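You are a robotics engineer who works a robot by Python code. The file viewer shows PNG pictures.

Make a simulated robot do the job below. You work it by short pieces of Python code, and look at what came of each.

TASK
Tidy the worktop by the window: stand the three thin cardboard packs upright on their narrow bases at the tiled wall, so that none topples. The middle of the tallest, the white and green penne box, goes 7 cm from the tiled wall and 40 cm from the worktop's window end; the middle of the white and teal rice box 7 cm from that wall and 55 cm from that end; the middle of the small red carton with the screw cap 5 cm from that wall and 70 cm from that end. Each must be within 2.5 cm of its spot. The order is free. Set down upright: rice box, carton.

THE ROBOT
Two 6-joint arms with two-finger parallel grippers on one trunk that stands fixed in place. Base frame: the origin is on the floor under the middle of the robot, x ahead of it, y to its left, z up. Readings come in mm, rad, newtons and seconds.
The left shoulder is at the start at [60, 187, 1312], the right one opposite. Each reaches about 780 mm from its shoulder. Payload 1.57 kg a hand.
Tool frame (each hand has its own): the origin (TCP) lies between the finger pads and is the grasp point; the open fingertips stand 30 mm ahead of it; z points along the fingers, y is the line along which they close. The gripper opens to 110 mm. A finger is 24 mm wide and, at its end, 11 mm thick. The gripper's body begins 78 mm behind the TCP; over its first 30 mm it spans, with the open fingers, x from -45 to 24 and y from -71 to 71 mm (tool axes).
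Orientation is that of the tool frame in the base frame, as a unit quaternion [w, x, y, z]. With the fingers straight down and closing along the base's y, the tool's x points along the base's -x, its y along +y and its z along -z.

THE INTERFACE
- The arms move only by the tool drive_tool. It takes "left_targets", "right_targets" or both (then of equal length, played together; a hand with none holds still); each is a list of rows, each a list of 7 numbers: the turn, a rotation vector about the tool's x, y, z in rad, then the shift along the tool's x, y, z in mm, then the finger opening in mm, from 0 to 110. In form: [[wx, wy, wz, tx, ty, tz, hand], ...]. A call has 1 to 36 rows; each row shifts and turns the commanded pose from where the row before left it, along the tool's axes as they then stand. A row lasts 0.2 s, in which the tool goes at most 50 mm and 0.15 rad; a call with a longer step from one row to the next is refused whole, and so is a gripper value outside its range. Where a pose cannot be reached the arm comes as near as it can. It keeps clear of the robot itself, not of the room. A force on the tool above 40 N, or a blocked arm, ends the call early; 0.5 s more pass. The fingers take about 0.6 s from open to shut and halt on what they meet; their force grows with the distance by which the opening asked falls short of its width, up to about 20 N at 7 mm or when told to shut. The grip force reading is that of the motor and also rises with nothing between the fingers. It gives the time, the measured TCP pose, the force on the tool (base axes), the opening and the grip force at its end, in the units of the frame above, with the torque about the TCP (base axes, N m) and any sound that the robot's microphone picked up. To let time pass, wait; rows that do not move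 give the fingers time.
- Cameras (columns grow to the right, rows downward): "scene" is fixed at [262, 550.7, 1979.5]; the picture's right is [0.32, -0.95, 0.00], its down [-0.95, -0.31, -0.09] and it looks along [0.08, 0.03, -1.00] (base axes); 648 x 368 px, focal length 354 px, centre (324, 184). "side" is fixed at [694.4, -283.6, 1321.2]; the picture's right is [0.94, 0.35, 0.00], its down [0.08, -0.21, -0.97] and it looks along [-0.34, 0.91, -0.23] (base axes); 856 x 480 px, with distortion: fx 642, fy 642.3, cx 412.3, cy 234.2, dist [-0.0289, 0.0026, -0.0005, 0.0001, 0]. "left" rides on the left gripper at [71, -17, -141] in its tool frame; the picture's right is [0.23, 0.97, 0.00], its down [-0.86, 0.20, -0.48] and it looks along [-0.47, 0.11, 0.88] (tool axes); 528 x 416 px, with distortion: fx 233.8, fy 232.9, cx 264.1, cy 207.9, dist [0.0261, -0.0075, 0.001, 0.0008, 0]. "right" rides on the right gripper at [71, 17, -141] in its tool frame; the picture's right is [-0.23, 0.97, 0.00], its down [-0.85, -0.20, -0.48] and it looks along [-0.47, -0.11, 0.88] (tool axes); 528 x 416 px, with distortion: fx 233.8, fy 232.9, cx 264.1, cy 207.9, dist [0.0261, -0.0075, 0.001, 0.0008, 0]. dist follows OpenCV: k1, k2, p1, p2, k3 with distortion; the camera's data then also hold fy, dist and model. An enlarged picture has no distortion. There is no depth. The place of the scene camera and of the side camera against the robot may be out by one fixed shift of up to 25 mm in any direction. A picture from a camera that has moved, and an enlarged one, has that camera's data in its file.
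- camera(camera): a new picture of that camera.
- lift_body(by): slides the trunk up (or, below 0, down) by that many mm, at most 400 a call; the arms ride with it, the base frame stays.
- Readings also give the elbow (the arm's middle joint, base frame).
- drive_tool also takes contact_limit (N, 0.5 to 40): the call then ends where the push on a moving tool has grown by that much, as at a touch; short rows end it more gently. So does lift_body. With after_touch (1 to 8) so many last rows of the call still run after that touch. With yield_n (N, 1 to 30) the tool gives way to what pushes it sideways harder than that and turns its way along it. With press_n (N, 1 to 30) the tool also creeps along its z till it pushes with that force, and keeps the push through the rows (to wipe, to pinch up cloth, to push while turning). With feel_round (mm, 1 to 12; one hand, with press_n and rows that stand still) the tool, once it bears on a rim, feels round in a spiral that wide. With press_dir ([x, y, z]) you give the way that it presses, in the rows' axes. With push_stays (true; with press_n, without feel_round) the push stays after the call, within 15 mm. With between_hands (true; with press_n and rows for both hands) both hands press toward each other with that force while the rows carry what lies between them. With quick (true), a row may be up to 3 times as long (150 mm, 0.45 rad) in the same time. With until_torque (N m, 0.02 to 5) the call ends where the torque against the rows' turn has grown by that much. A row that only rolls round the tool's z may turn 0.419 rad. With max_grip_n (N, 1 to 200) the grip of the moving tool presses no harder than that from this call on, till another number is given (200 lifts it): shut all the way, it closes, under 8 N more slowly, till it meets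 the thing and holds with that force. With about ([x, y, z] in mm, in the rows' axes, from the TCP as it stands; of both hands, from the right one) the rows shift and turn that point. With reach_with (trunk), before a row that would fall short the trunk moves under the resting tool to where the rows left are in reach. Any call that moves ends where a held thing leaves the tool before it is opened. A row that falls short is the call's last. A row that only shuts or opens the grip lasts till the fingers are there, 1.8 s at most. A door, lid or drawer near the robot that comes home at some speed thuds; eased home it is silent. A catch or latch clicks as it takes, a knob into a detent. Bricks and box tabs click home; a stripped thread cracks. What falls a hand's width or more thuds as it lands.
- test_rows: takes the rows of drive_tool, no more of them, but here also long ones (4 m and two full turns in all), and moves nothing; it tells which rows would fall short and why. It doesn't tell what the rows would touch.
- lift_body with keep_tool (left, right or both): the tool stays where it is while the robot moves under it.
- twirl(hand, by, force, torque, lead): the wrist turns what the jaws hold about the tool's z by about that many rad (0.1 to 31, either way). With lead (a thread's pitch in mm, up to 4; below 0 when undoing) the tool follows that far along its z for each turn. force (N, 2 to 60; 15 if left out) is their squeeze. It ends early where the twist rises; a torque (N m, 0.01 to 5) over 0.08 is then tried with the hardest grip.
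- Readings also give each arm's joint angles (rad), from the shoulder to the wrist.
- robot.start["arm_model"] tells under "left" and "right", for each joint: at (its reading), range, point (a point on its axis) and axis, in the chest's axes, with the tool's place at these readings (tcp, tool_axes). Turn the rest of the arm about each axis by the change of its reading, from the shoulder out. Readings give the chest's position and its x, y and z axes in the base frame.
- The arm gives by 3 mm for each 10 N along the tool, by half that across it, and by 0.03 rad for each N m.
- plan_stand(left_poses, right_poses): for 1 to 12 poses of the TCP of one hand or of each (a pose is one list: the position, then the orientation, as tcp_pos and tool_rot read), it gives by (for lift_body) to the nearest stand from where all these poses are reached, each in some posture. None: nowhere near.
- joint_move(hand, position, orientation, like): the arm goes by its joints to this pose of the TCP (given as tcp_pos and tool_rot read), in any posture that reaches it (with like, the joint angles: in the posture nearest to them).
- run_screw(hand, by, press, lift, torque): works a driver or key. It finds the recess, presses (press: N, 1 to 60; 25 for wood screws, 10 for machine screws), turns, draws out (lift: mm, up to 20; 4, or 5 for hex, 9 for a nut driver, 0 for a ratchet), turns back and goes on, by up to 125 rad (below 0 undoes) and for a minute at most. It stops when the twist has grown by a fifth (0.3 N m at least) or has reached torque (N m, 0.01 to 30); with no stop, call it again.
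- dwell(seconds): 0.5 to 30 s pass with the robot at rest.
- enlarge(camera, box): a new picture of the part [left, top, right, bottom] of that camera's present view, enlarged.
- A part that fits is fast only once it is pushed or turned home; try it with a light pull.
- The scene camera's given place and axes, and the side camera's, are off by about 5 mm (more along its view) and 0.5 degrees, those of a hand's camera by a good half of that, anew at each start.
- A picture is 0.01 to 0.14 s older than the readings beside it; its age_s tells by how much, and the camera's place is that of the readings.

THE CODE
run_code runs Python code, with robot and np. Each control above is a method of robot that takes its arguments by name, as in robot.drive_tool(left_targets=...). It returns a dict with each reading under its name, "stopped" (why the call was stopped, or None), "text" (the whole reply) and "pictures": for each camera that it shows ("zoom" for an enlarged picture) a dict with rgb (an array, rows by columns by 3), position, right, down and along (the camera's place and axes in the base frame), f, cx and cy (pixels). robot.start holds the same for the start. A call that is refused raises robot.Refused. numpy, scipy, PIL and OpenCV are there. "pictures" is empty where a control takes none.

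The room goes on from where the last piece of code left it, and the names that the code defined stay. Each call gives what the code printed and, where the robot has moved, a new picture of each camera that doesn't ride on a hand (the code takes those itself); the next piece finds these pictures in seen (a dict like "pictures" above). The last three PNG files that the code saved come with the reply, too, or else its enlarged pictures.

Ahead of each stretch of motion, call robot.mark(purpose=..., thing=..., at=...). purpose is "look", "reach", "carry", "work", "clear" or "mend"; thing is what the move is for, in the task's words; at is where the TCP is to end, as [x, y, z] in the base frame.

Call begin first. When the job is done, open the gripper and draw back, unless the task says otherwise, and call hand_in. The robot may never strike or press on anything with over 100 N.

Request:
begin()

```text
The code runs in /workdir/runs/start0.
clock: 0.0
left_tcp_pos: [67.7, 540.3, 1139.8]
left_tool_rot: [-0.001, 0.0, 1.0, -0.001]
left_wrist_force: [-0.2, -0.7, -0.6]
left_ft_torque: [-0.01, -0.02, -0.02]
left_opening: 109.9
left_finger_force: 0.1
left_joint angles: [1.55, 0.471, 0.0, 1.95, 0.0, 0.721, -1.55]
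left_elbow: [63.4, 347.8, 1550.3]
right_tcp_pos: [404.2, 47.3, 1144.1]
right_tool_rot: [-0.002, -0.001, 1.0, 0.0]
right_wrist_force: [0.5, -0.1, -0.3]
right_ft_torque: [0.04, 0.01, -0.01]
right_opening: 110.0
right_finger_force: 0.1
right_joint angles: [-0.592, 0.644, 0.0, 1.609, 0.003, 0.888, 0.588]
right_elbow: [222.4, -78.0, 1520.4]
trunk travel left (down, up): [-840.0, 150.0]
chest position: [-0.3, 2.5, 1311.6]
chest axes: [[1.0, 0.0004, -0.0002], [-0.0004, 1.0, -0.0017], [0.0002, 0.0017, 1.0]]
at 0 s; pictures: scene, side
```

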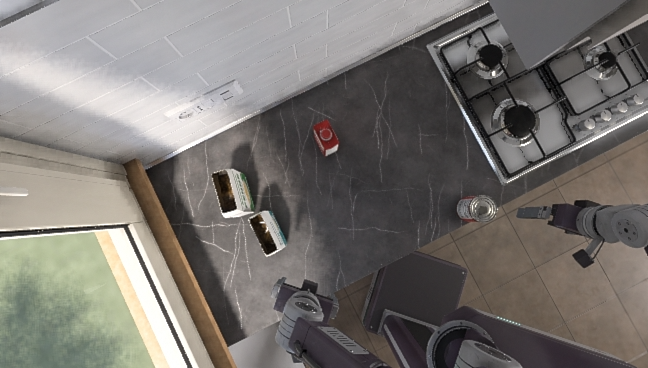

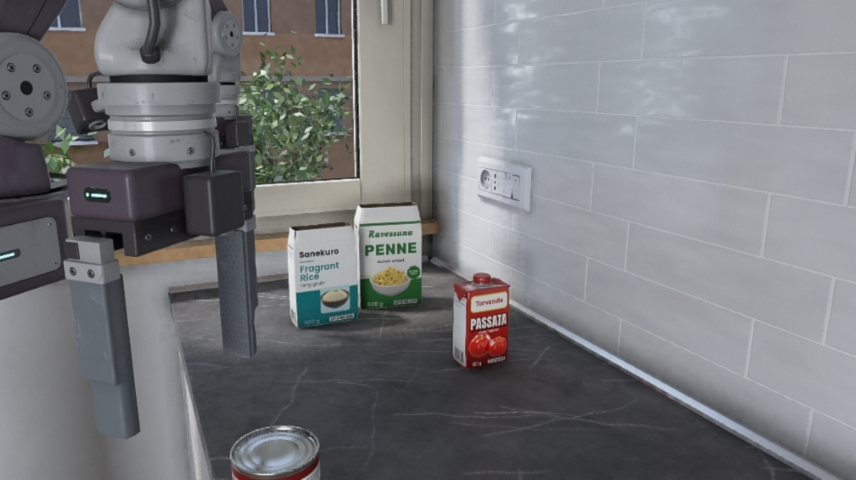

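```python
import numpy as np, json
from PIL import Image
print({k:v for k,v in robot.start.items() if k not in('pictures','text')})
for c,p in robot.start['pictures'].items():
    print(c,{k:v for k,v in p.items() if k!='rgb'})
z1=robot.enlarge(camera='scene',box=[180,100,380,280]); 
z2=robot.enlarge(camera='side',box=[270,180,540,390])
for z in (z1,z2):
    print(z['text']); p=z['pictures']['zoom']; print(p['rgb'].shape,{k:v for k,v in p.items() if k!='rgb'})
```

```text
{'stopped': None, 'clock': 0.0, 'left_tcp_pos': [67.7, 540.3, 1139.8], 'left_tool_rot': [-0.001, 0.0, 1.0, -0.001], 'left_wrist_force': [-0.2, -0.7, -0.6], 'left_ft_torque': [-0.01, -0.02, -0.02], 'left_opening': 109.9, 'left_finger_force': 0.1, 'left_joint angles': [1.55, 0.471, 0.0, 1.95, 0.0, 0.721, -1.55], 'left_elbow': [63.4, 347.8, 1550.3], 'right_tcp_pos': [404.2, 47.3, 1144.1], 'right_tool_rot': [-0.002, -0.001, 1.0, 0.0], 'right_wrist_force': [0.5, -0.1, -0.3], 'right_ft_torque': [0.04, 0.01, -0.01], 'right_opening': 110.0, 'right_finger_force': 0.1, 'right_joint angles': [-0.592, 0.644, 0.0, 1.609, 0.003, 0.888, 0.588], 'right_elbow': [222.4, -78.0, 1520.4], 'trunk travel left (down, up)': [-840.0, 150.0], 'chest position': [-0.3, 2.5, 1311.6], 'chest axes': [[1.0, 0.0004, -0.0002], [-0.0004, 1.0, -0.0017], [0.0002, 0.0017, 1.0]], 'arm_model': {'left': {'at': [1.54985, 0.47159, 0.0, 1.94918, -0.00017, 0.71995, -1.54985], 'range': [[-2.25147, 2.25147], [-0.31416, 2.70526], [0.0, 0.0], [0.03491, 2.56563], [-2.86234, 2.86234], [-0.95993, 2.00713], [-3.00197, 3.00197]], 'point': [[59.7, 185.3, -99.3], [59.7, 185.1, 0.7], [60.5, 223.9, 77.1], [63.0, 344.2, 240.3], [64.6, 422.4, 202.0], [67.0, 535.4, 73.8], [67.0, 535.5, 3.8]], 'axis': [[-0.0002, -0.0017, 1.0], [-0.9998, 0.0209, -0.0002], [0.0, 0.0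, 0.0], [-0.9998, 0.0209, -0.0002], [-0.0139, -0.6611, 0.7502], [-0.9998, 0.021, -0.0001], [-0.0002, -0.0025, 1.0]], 'slides': [False, False, False, False, False, False, False], 'tcp': [67.0, 536.0, -169.2], 'tool_axes': [[-1.0, 0.0, -0.0002], [0.0, 1.0, 0.0025], [0.0002, 0.0025, -1.0]]}, 'right': {'at': [-0.59236, 0.6435, 0.0, 1.60937, 0.00279, 0.8882, 0.58853], 'range': [[-2.25147, 2.25147], [-0.31416, 2.70526], [0.0, 0.0], [0.03491, 2.56563], [-2.86234, 2.86234], [-0.95993, 2.00713], [-3.00197, 3.00197]], 'point': [[59.7, -189.5, -100.0], [59.7, -189.7, 0.0], [102.3, -161.1, 68.6], [224.0, -79.4, 208.7], [293.3, -32.7, 184.1], [403.3, 41.5, 76.5], [403.3, 41.8, 6.5]], 'axis': [[0.0002, 0.0017, -1.0], [-0.5584, 0.8296, 0.0013], [0.0, 0.0, 0.0], [-0.5584, 0.8296, 0.0013], [0.6441, 0.4346, -0.6295], [-0.557, 0.8305, 0.0034], [-0.0005, 0.0038, -1.0]], 'slides': [False, False, False, False, False, False, False], 'tcp': [403.2, 42.5, -166.5], 'tool_axes': [[-1.0, -0.0021, 0.0005], [-0.0021, 1.0, 0.0038], [-0.0005, 0.0038, -1.0]]}}}
scene {'position': array([ 262. ,  550.7, 1979.5]), 'right': array([ 0.3154, -0.949 ,  0.    ]), 'down': array([-0.9452, -0.3141, -0.0892]), 'along': array([ 0.0847,  0.0281, -0.996 ]), 'f': 354.4, 'cx': 324.0, 'cy': 184.0, 'age_s': 0.116}
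right {'position': array([ 334. ,   63.7, 1284.8]), 'right': array([ 2.245e-01,  9.745e-01, -7.000e-04]), 'down': array([ 0.8564, -0.1969,  0.4773]), 'along': array([ 0.465 , -0.1077, -0.8788]), 'f': 233.8, 'cx': 264.1, 'cy': 207.9, 'fy': 232.9, 'dist': array([ 0.0261, -0.0075,  0.001 ,  0.0008,  0.    ]), 'model': 'radial', 'age_s': 0.102}
left {'position': array([  -3.4,  522.4, 1279.9]), 'right': array([-0.2282,  0.9737, -0.001 ]), 'down': array([0.8548, 0.2008, 0.4784]), 'along': array([ 0.4661,  0.1083, -0.8781]), 'f': 233.8, 'cx': 264.1, 'cy': 207.9, 'fy': 232.9, 'dist': array([ 0.0261, -0.0075,  0.001 ,  0.0008,  0.    ]), 'model': 'radial', 'age_s': 0.115}
side {'position': array([ 694.4, -283.6, 1321.2]), 'right': array([0.9355, 0.3533, 0.    ]), 'down': array([ 0.081 , -0.2145, -0.9734]), 'along': array([-0.3439,  0.9106, -0.2293]), 'f': 642.0, 'cx': 412.3, 'cy': 234.2, 'fy': 642.3, 'dist': array([-0.0289,  0.0026, -0.0005,  0.0001,  0.    ]), 'model': 'radial', 'age_s': 0.124}
2.04 times; it has an f, cx and cy of its own
(368, 648, 3) {'position': array([ 262. ,  550.7, 1979.5]), 'right': array([ 0.3154, -0.949 ,  0.    ]), 'down': array([-0.9452, -0.3141, -0.0892]), 'along': array([ 0.0847,  0.0281, -0.996 ]), 'f': 724.7, 'cx': 414.0, 'cy': 171.7, 'age_s': 0.116}
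2.28 times; it has an f, cx and cy of its own
(479, 856, 3) {'position': array([ 694.4, -283.6, 1321.2]), 'right': array([0.9355, 0.3533, 0.    ]), 'down': array([ 0.081 , -0.2145, -0.9734]), 'along': array([-0.3439,  0.9106, -0.2293]), 'f': 1460.9, 'cx': 444.6, 'cy': 123.3, 'age_s': 0.124}
at 0 s; pictures: 002_zoom.png, 003_zoom.png
```

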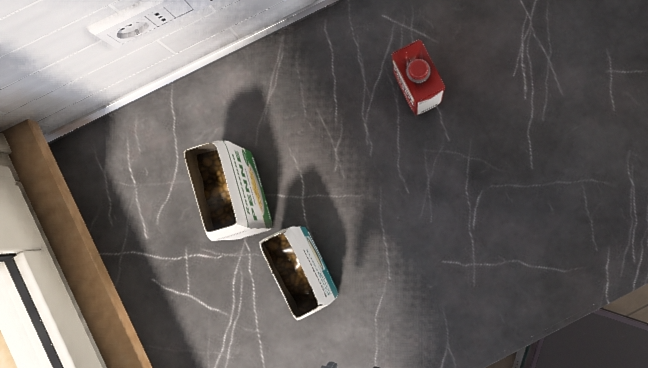

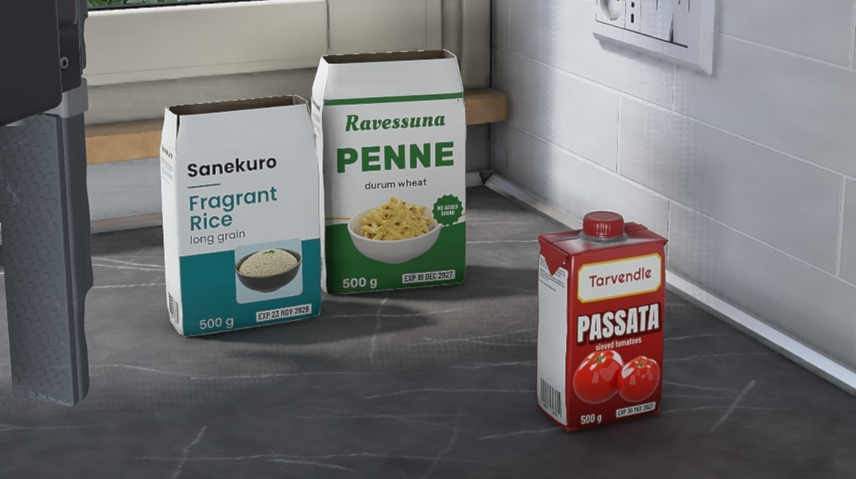

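```python
import cv2
P={}
def grab(name,cam,box=None,scale=1):
    r=robot.camera(camera=cam) if box is None else robot.enlarge(camera=cam,box=box)
    p=list(r['pictures'].values())[0]
    P[name]=p
    im=Image.fromarray(p['rgb'])
    if scale!=1: im=im.resize((int(im.width*scale),int(im.height*scale)),Image.BICUBIC)
    im.save(name+'.png')
    return p
grab('L0','left',scale=2);grab('R0','right',scale=2);grab('S0','scene',scale=2)
```

```text
at 0 s; pictures: L0.png, R0.png, S0.png
```

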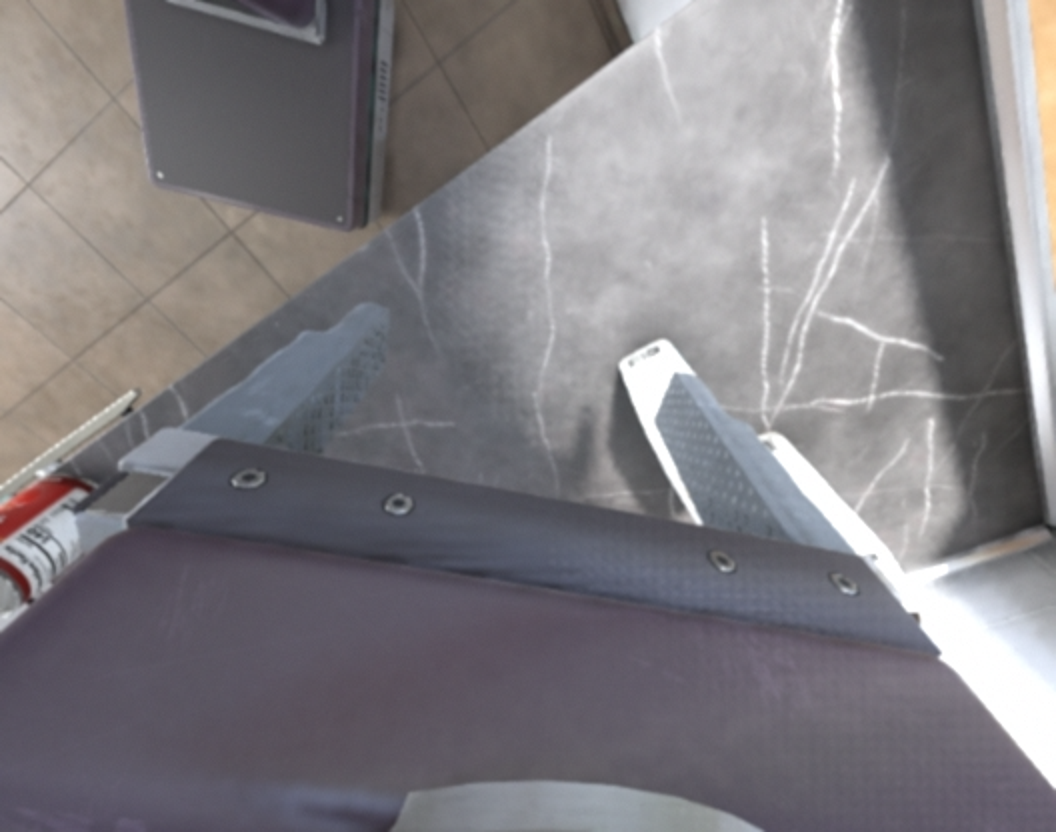

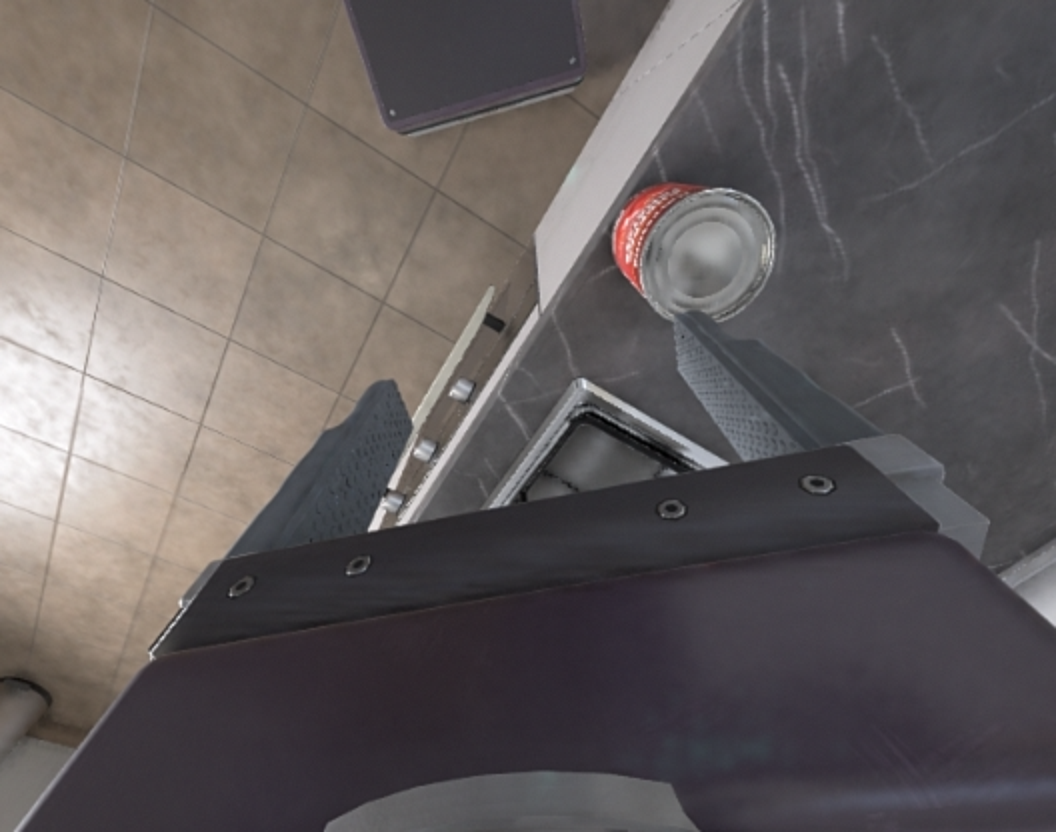

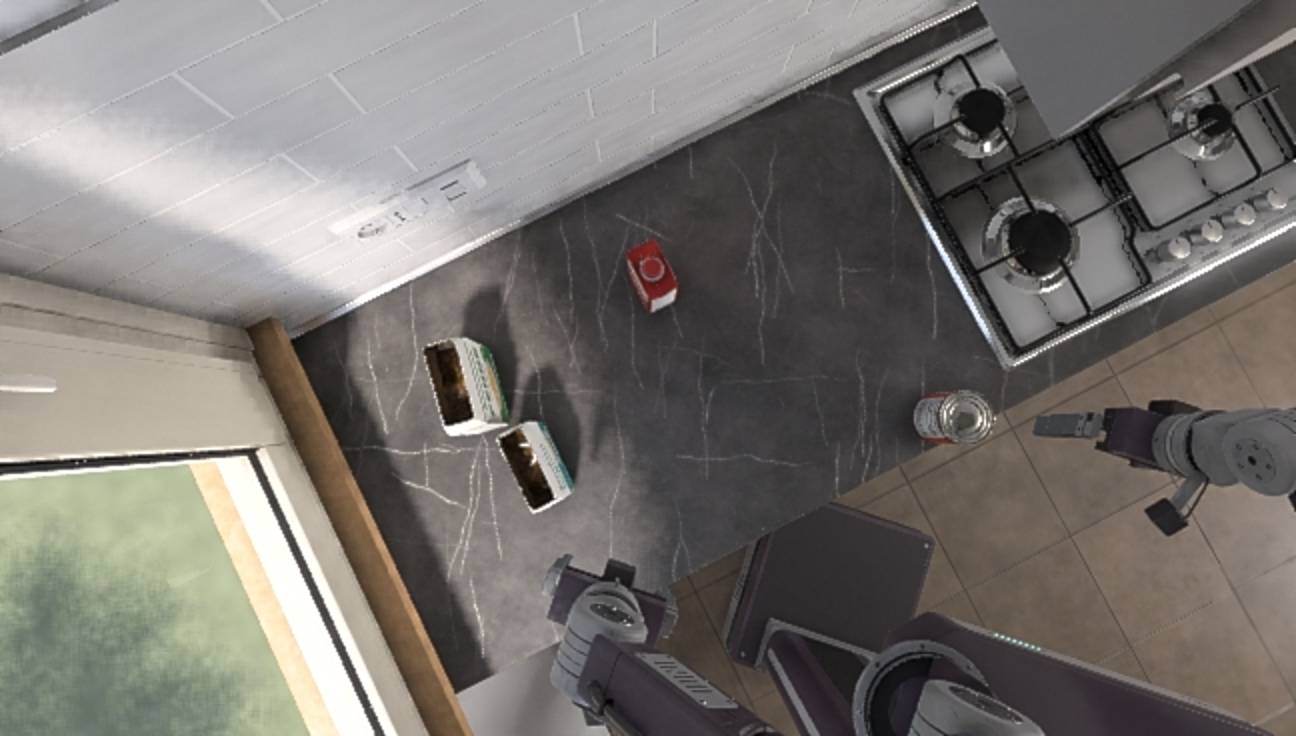

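```python
def ray(p,u,v):
    fx=p['f'];fy=p.get('fy',fx)
    if 'dist' in p and p['dist'] is not None:
        K=np.array([[fx,0,p['cx']],[0,fy,p['cy']],[0,0,1.]])
        x,y=cv2.undistortPoints(np.array([[[u,v]]],float),K,np.array(p['dist']))[0,0]
    else: x=(u-p['cx'])/fx;y=(v-p['cy'])/fy
    d=np.array(p['along'])+x*np.array(p['right'])+y*np.array(p['down'])
    return np.array(p['position'],float),d/np.linalg.norm(d)
def onz(p,u,v,z):
    o,d=ray(p,u,v);return o+d*(z-o[2])/d[2]
def tri(*obs):
    A=np.zeros((3,3));b=np.zeros(3);rs=[ray(*o) for o in obs]
    for o,d in rs:
        M=np.eye(3)-np.outer(d,d);A+=M;b+=M@o
    X=np.linalg.solve(A,b)
    return X.round(1),[round(float(np.linalg.norm(np.cross(X-o,d))),1) for o,d in rs]
def proj(p,X):
    d=np.array(X,float)-p['position'];z=d@p['along'];x=d@p['right']/z;y=d@p['down']/z
    if 'dist' in p:
        k1,k2,p1,p2,k3=p['dist'];r=x*x+y*y;s=1+k1*r+k2*r*r+k3*r**3
        x,y=x*s+2*p1*x*y+p2*(r+2*x*x),y*s+p1*(r+2*y*y)+2*p2*x*y
    return np.array([p['cx']+p['f']*x,p['cy']+p.get('fy',p['f'])*y])
grab('sc_box','scene',[195,160,310,262],2)
grab('sd_box','side',[275,195,440,335],1.5)
grab('sc_cart','scene',[280,105,388,166],2)
for k in ['sc_box','sd_box','sc_cart']: print(k,P[k]['rgb'].shape,P[k]['f'],P[k]['cx'],P[k]['cy'])
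```

```text
sc_box (368, 648, 3) 1278.8 582.0 86.6
sd_box (479, 856, 3) 2193.0 615.5 133.9
sc_cart (368, 648, 3) 2126.7 264.0 475.0
at 0 s; pictures: sc_box.png, sd_box.png, sc_cart.png
```

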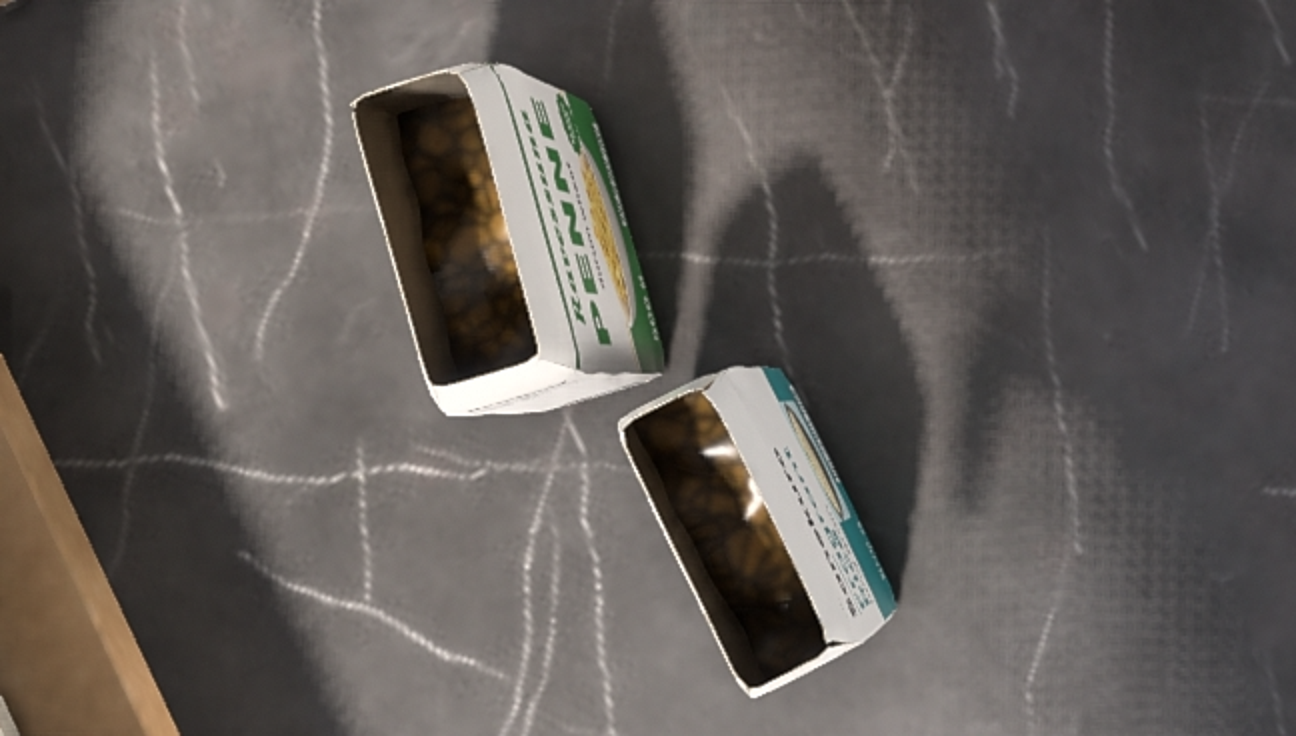

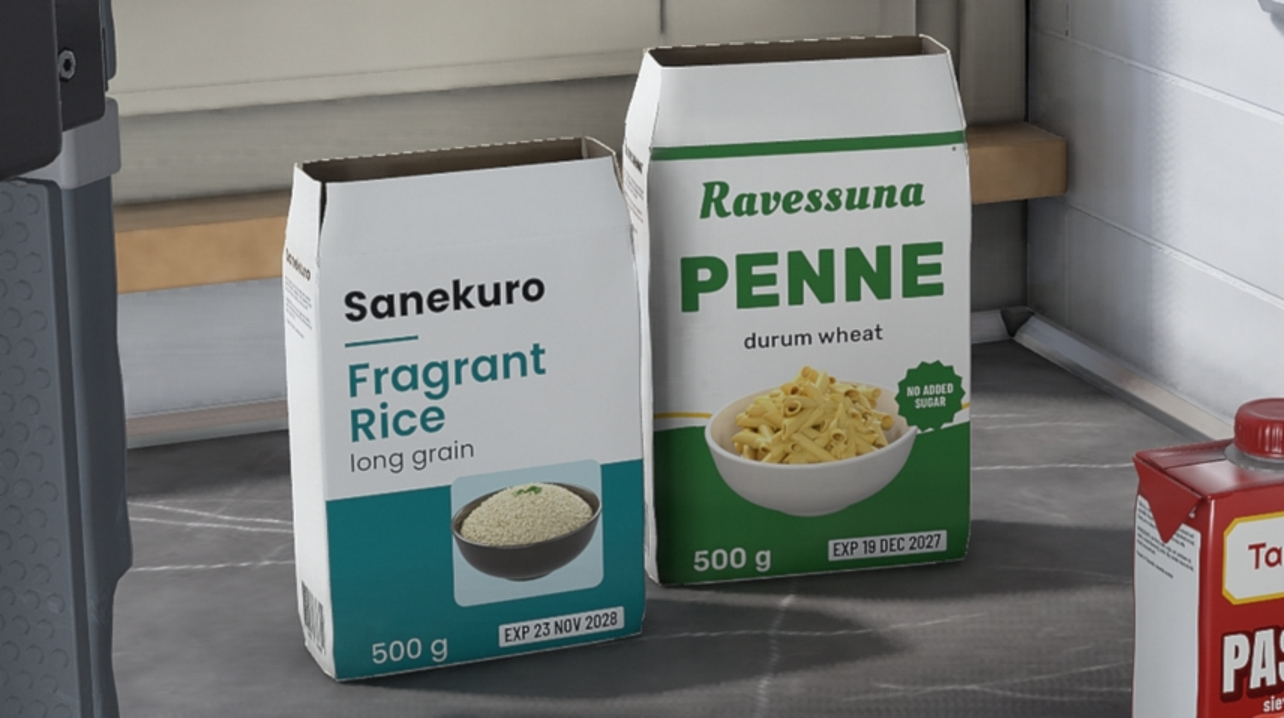

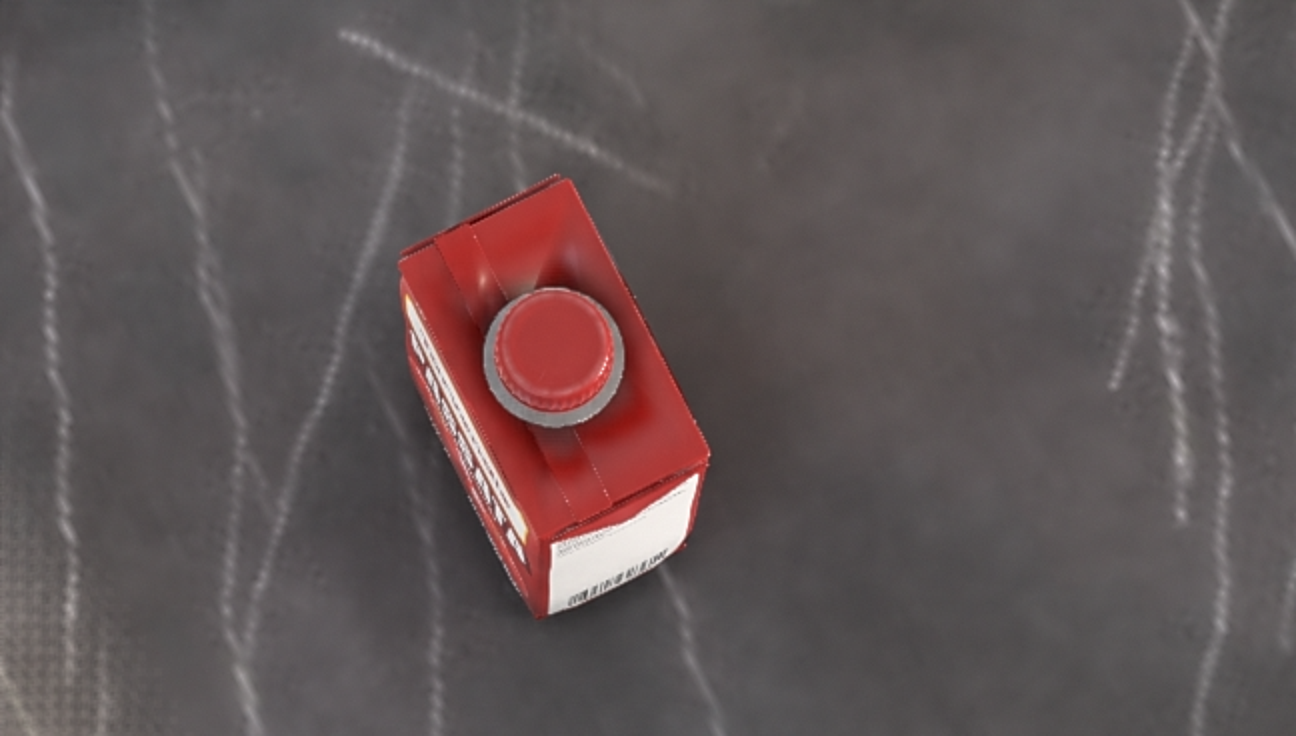

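```python
grab('sd_cart','side',[410,265,580,375],1.5)
grab('sd_corner','side',[380,200,540,310],1.5)
grab('sc_corner','scene',[105,125,215,190],2)
```

```text
at 0 s; pictures: sd_cart.png, sd_corner.png, sc_corner.png
```

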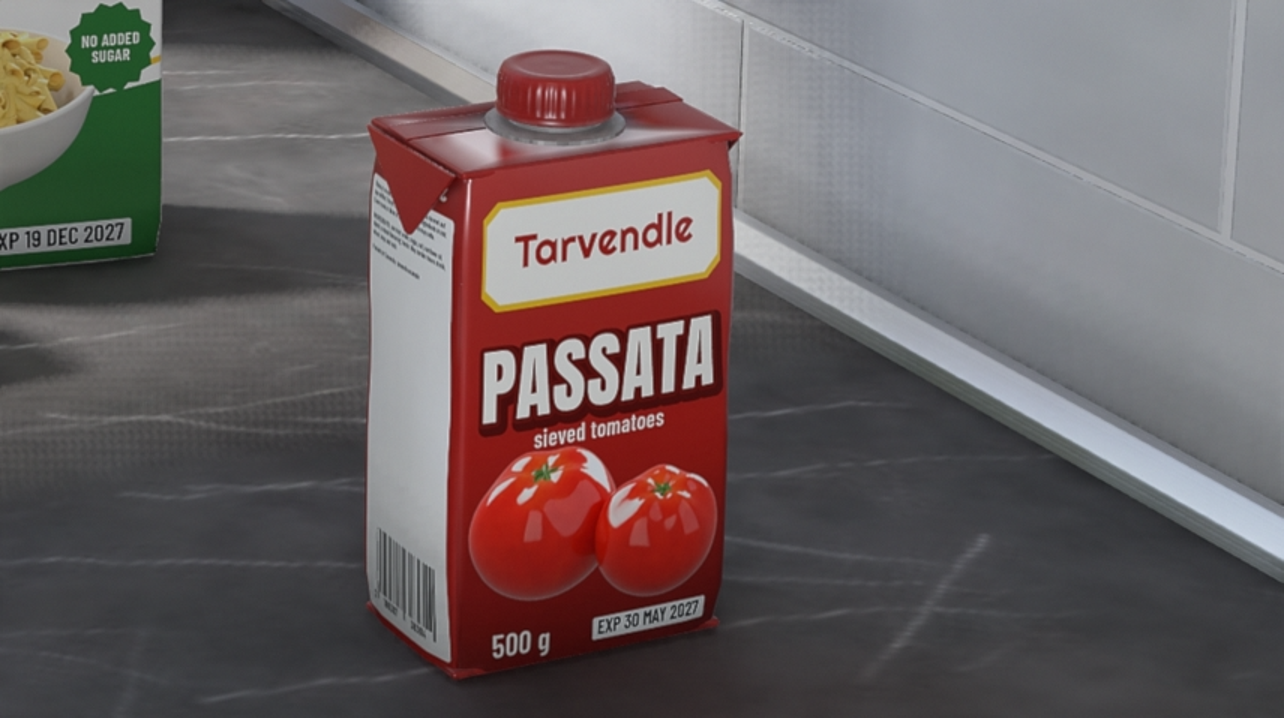

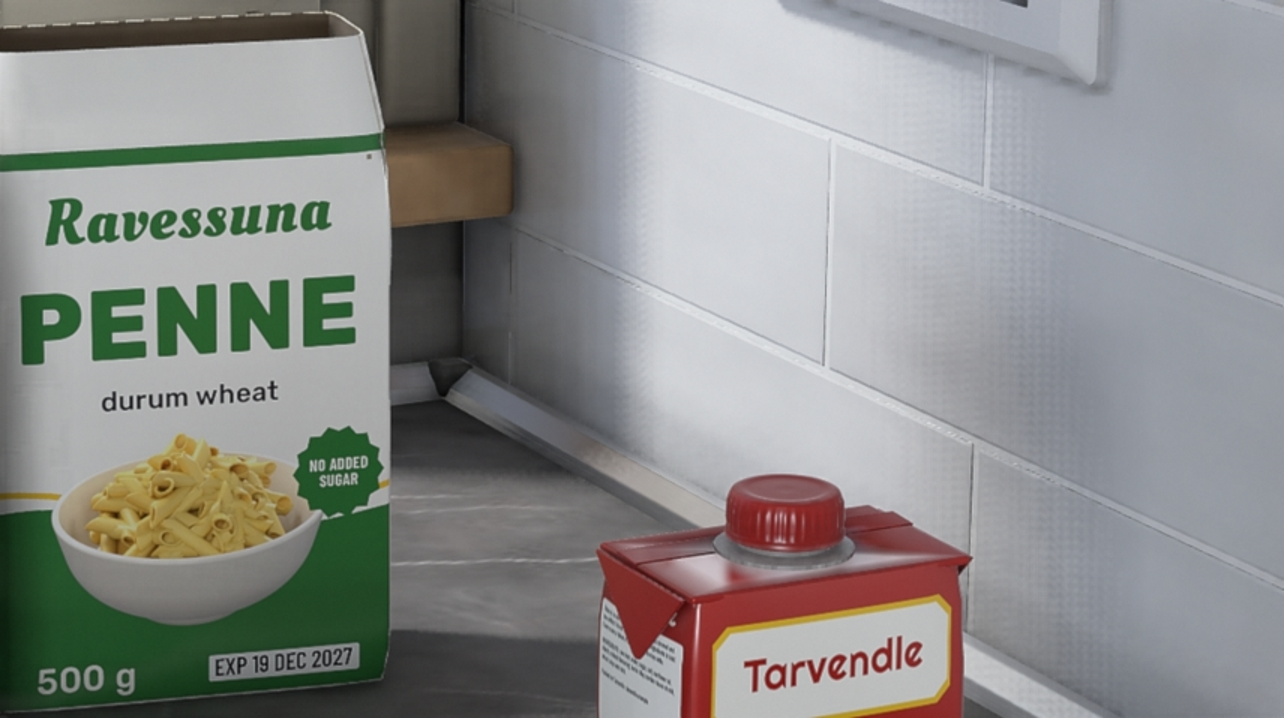

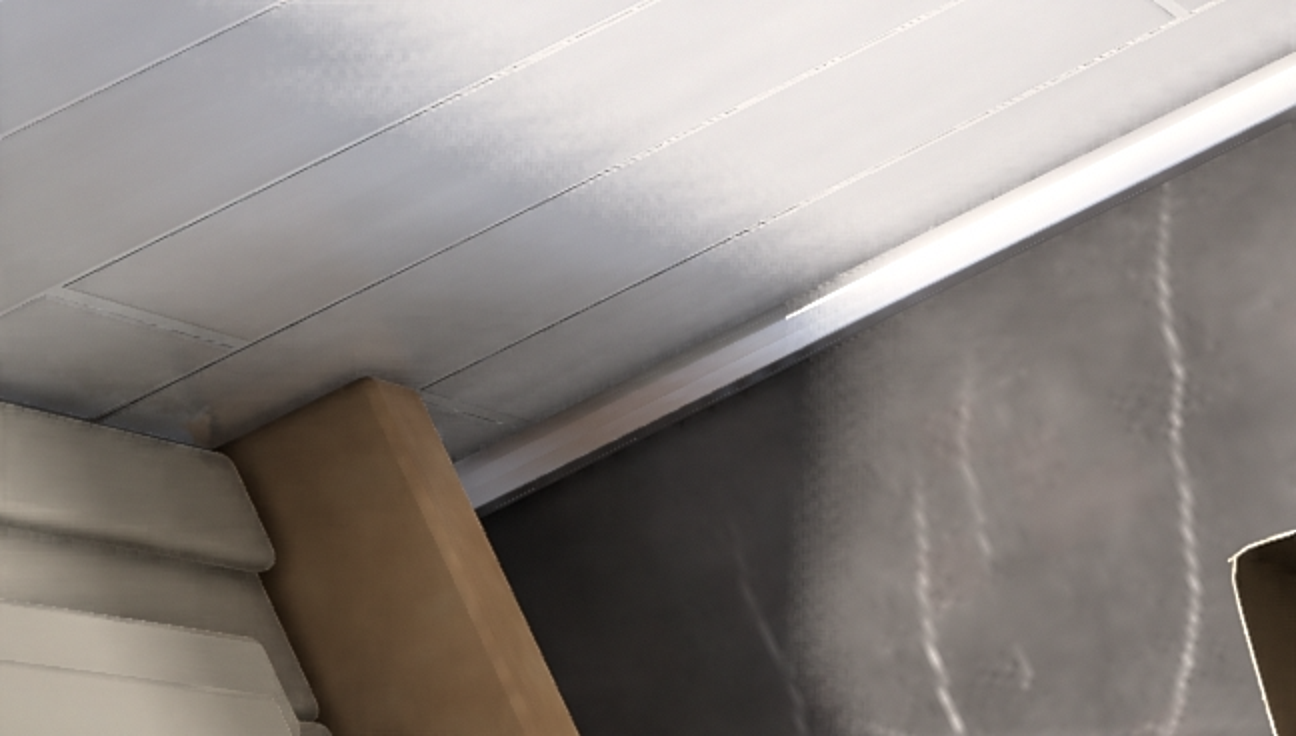

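```python
def O(n,u,v,s): return (P[n],(u+.5)/s-.5,(v+.5)/s-.5)
pts={
'pen_top_FL':(('sc_box',538,358),('sd_box',661,67)),
'pen_top_FR':(('sc_box',461,69),('sd_box',948,53)),
'pen_top_BL':(('sc_box',433,386),('sd_box',646,49)),
'pen_top_BR':(('sc_box',352,103),('sd_box',921,35)),
'pen_bot_FL':(('sc_box',662,374),('sd_box',660,586)),
'pen_bot_FR':(('sc_box',588,101),('sd_box',965,560)),
'rice_top_FL':(('sc_box',828,645),('sd_box',324,182)),
'rice_top_FR':(('sc_box',706,386),('sd_box',615,155)),
'rice_top_BL':(('sc_box',751,695),('sd_box',296,164)),
'rice_top_BR':(('sc_box',620,425),('sd_box',585,137)),
'rice_bot_FL':(('sc_box',896,610),('sd_box',337,681)),
'rice_bot_FR':(('sc_box',781,369),('sd_box',641,633)),
'c_top_FL':(('sc_cart',709,458),('sd_cart',461,177)),
'c_top_FR':(('sc_cart',566,177),('sd_cart',741,133)),
'c_top_BL':(('sc_cart',541,538),('sd_cart',370,122)),
'c_bot_BL':(('sc_cart',540,618),('sd_cart',367,606)),
'c_bot_FL':(('sc_cart',686,547),('sd_cart',455,679)),
'c_cap':(('sc_cart',556,342),('sd_cart',556,64)),
'sill_top':(('sc_corner',370,377),('sd_corner',512,144)),
'sill_bot':(('sc_corner',418,390),('sd_corner',511,214)),
'vein':(('sc_cart',341,35),('sd_cart',985,538)),
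}
T={}
for k,(a,b) in pts.items():
    T[k],e=tri(O(*a,2),O(*b,1.5));print(k,T[k],e)
```

```text
pen_top_FL [ 205.5  757.8 1100.1] [3.7, 3.7]
pen_top_FR [ 291.6  816.8 1100.7] [3.1, 3.1]
pen_top_BL [ 185.   788.7 1099.8] [3.8, 3.8]
pen_top_BR [ 268.8  848.8 1100.3] [2.9, 2.9]
pen_bot_FL [203.9 752.1 907.3] [3.7, 3.7]
pen_bot_FR [300.5 819.1 907.8] [5.6, 5.6]
rice_top_FL [ 142.1  633.2 1079.5] [4.0, 4.0]
rice_top_FR [ 213.5  703.3 1080. ] [3.8, 3.8]
rice_top_BL [ 118.2  653.4 1079.5] [3.1, 3.1]
rice_top_BR [ 190.8  727.2 1079.7] [4.2, 4.2]
rice_bot_FL [142.3 627.3 907.5] [4.0, 4.0]
rice_bot_FR [220.3 704.8 908.1] [5.1, 5.1]
c_top_FL [ 459.4  573.  1027.3] [3.1, 3.1]
c_top_FR [ 511.   624.5 1028. ] [2.9, 2.9]
c_top_BL [ 429.5  603.2 1027.8] [3.6, 3.6]
c_bot_BL [431.  603.5 907.4] [4.1, 4.1]
c_bot_FL [460.7 574.2 906.4] [3.6, 3.6]
c_cap [ 470.2  613.4 1043.3] [3.2, 3.2]
sill_top [ 245.4 1094.5 1009.4] [2.6, 2.6]
sill_bot [ 245.3 1096.1  983.7] [3.1, 3.1]
vein [560.4 701.  905.3] [3.2, 3.2]
at 0 s; pictures: none, as the robot has not moved
```

```python
grab('sd_fing','side',[60,300,290,450],1.5)
grab('sc_rf','scene',[445,160,575,235],2)
grab('R0z','right',[250,40,480,240],2)
```

```text
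at 0 s; pictures: sd_fing.png, sc_rf.png, R0z.png
```

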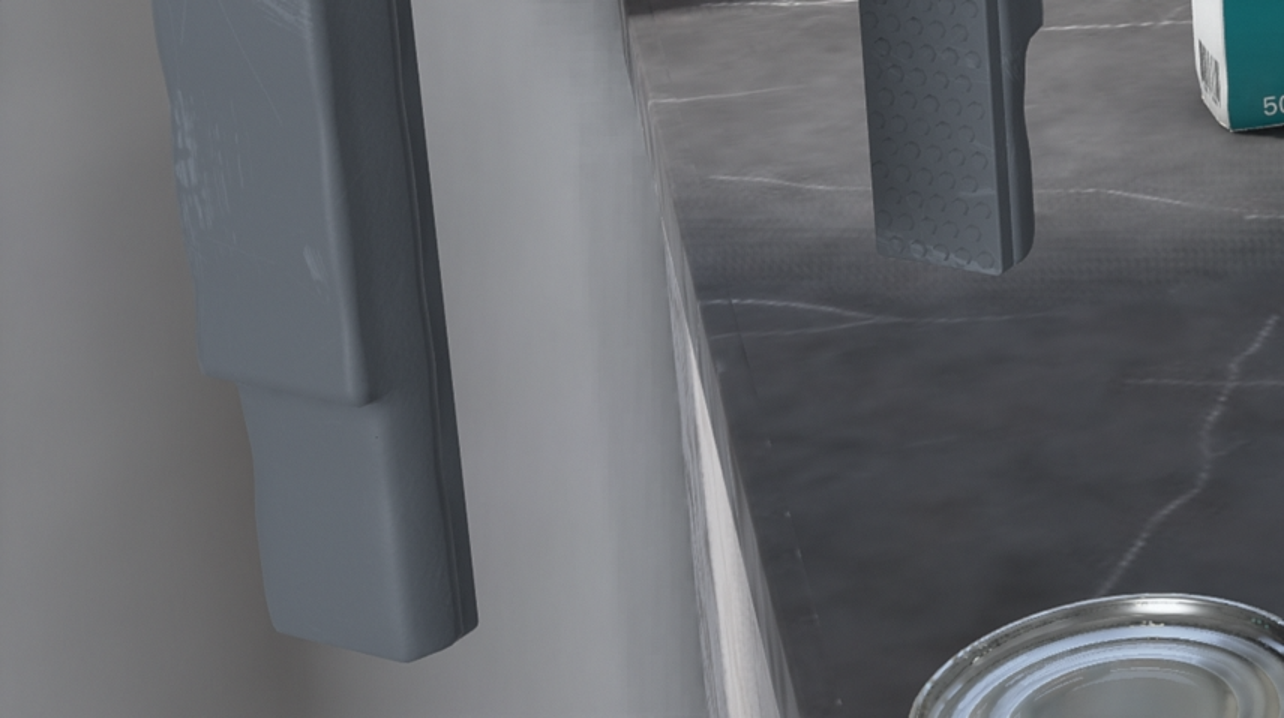

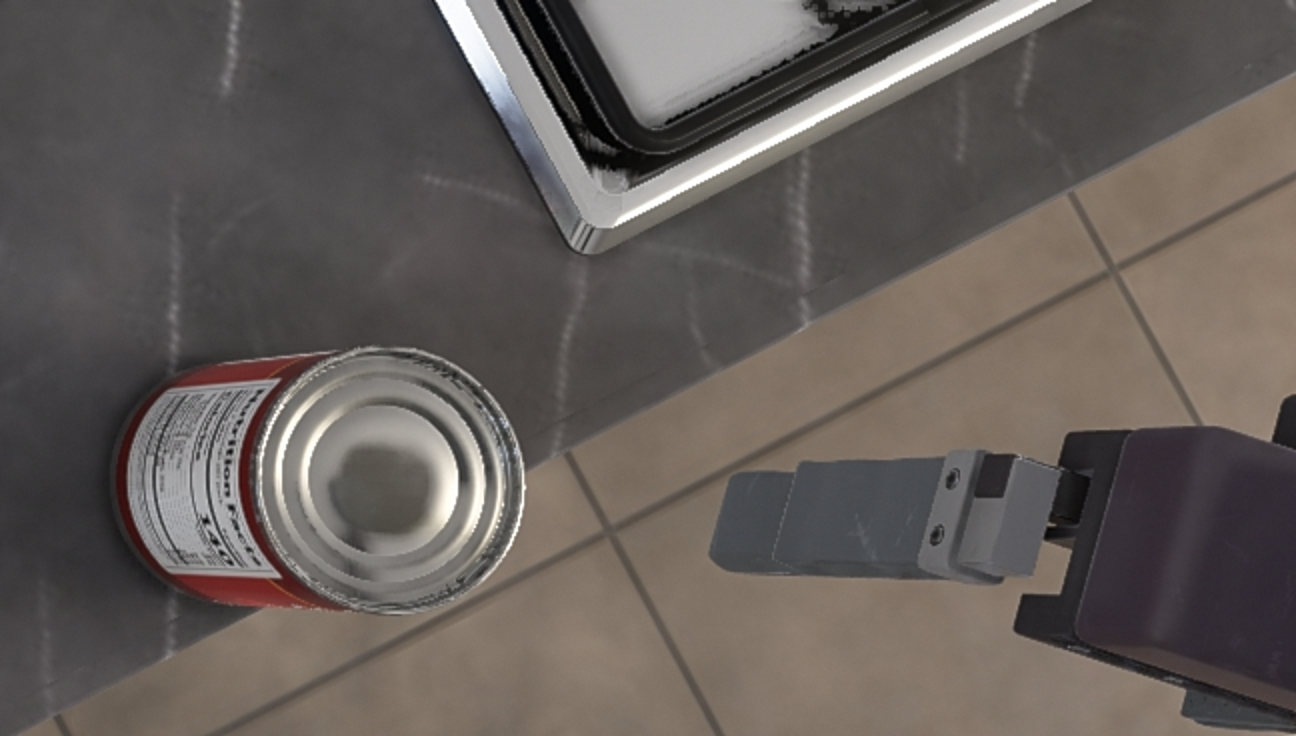

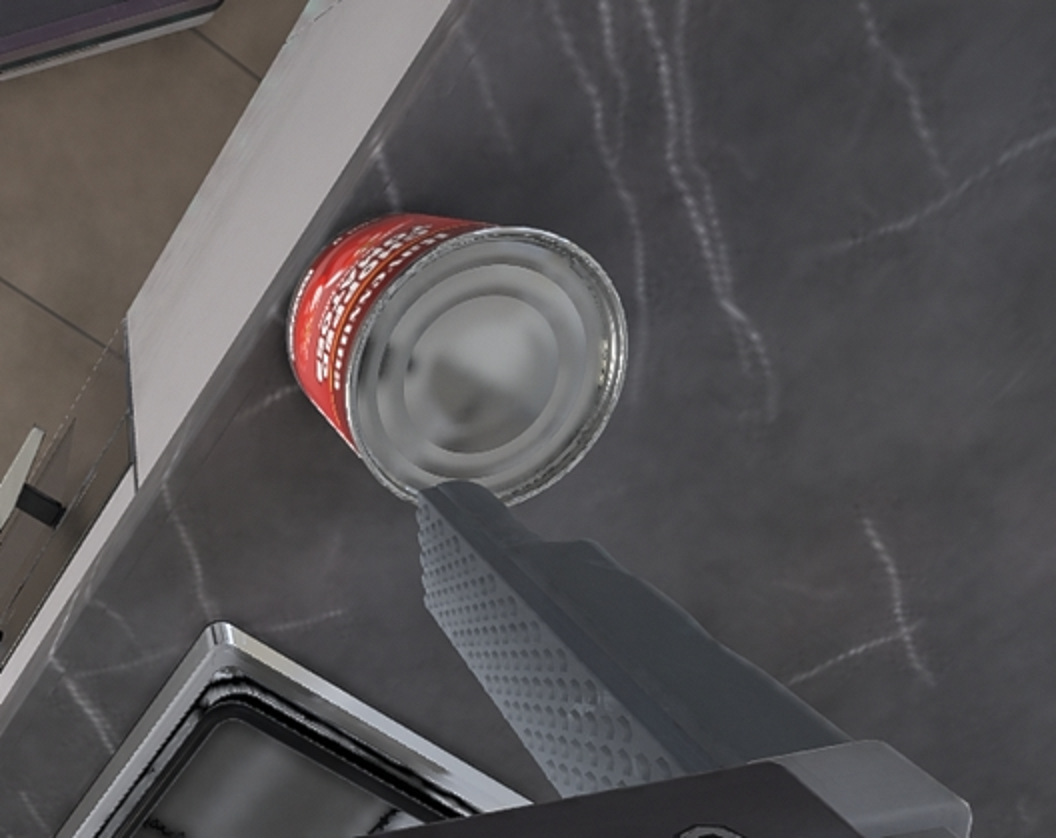

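```python
grab('L0z','left',[320,60,528,300],2)
grab('sc_lv','scene',[165,205,355,355],2)
grab('sd_win','side',[150,225,330,355],1.5)
```

```text
at 0 s; pictures: L0z.png, sc_lv.png, sd_win.png
```

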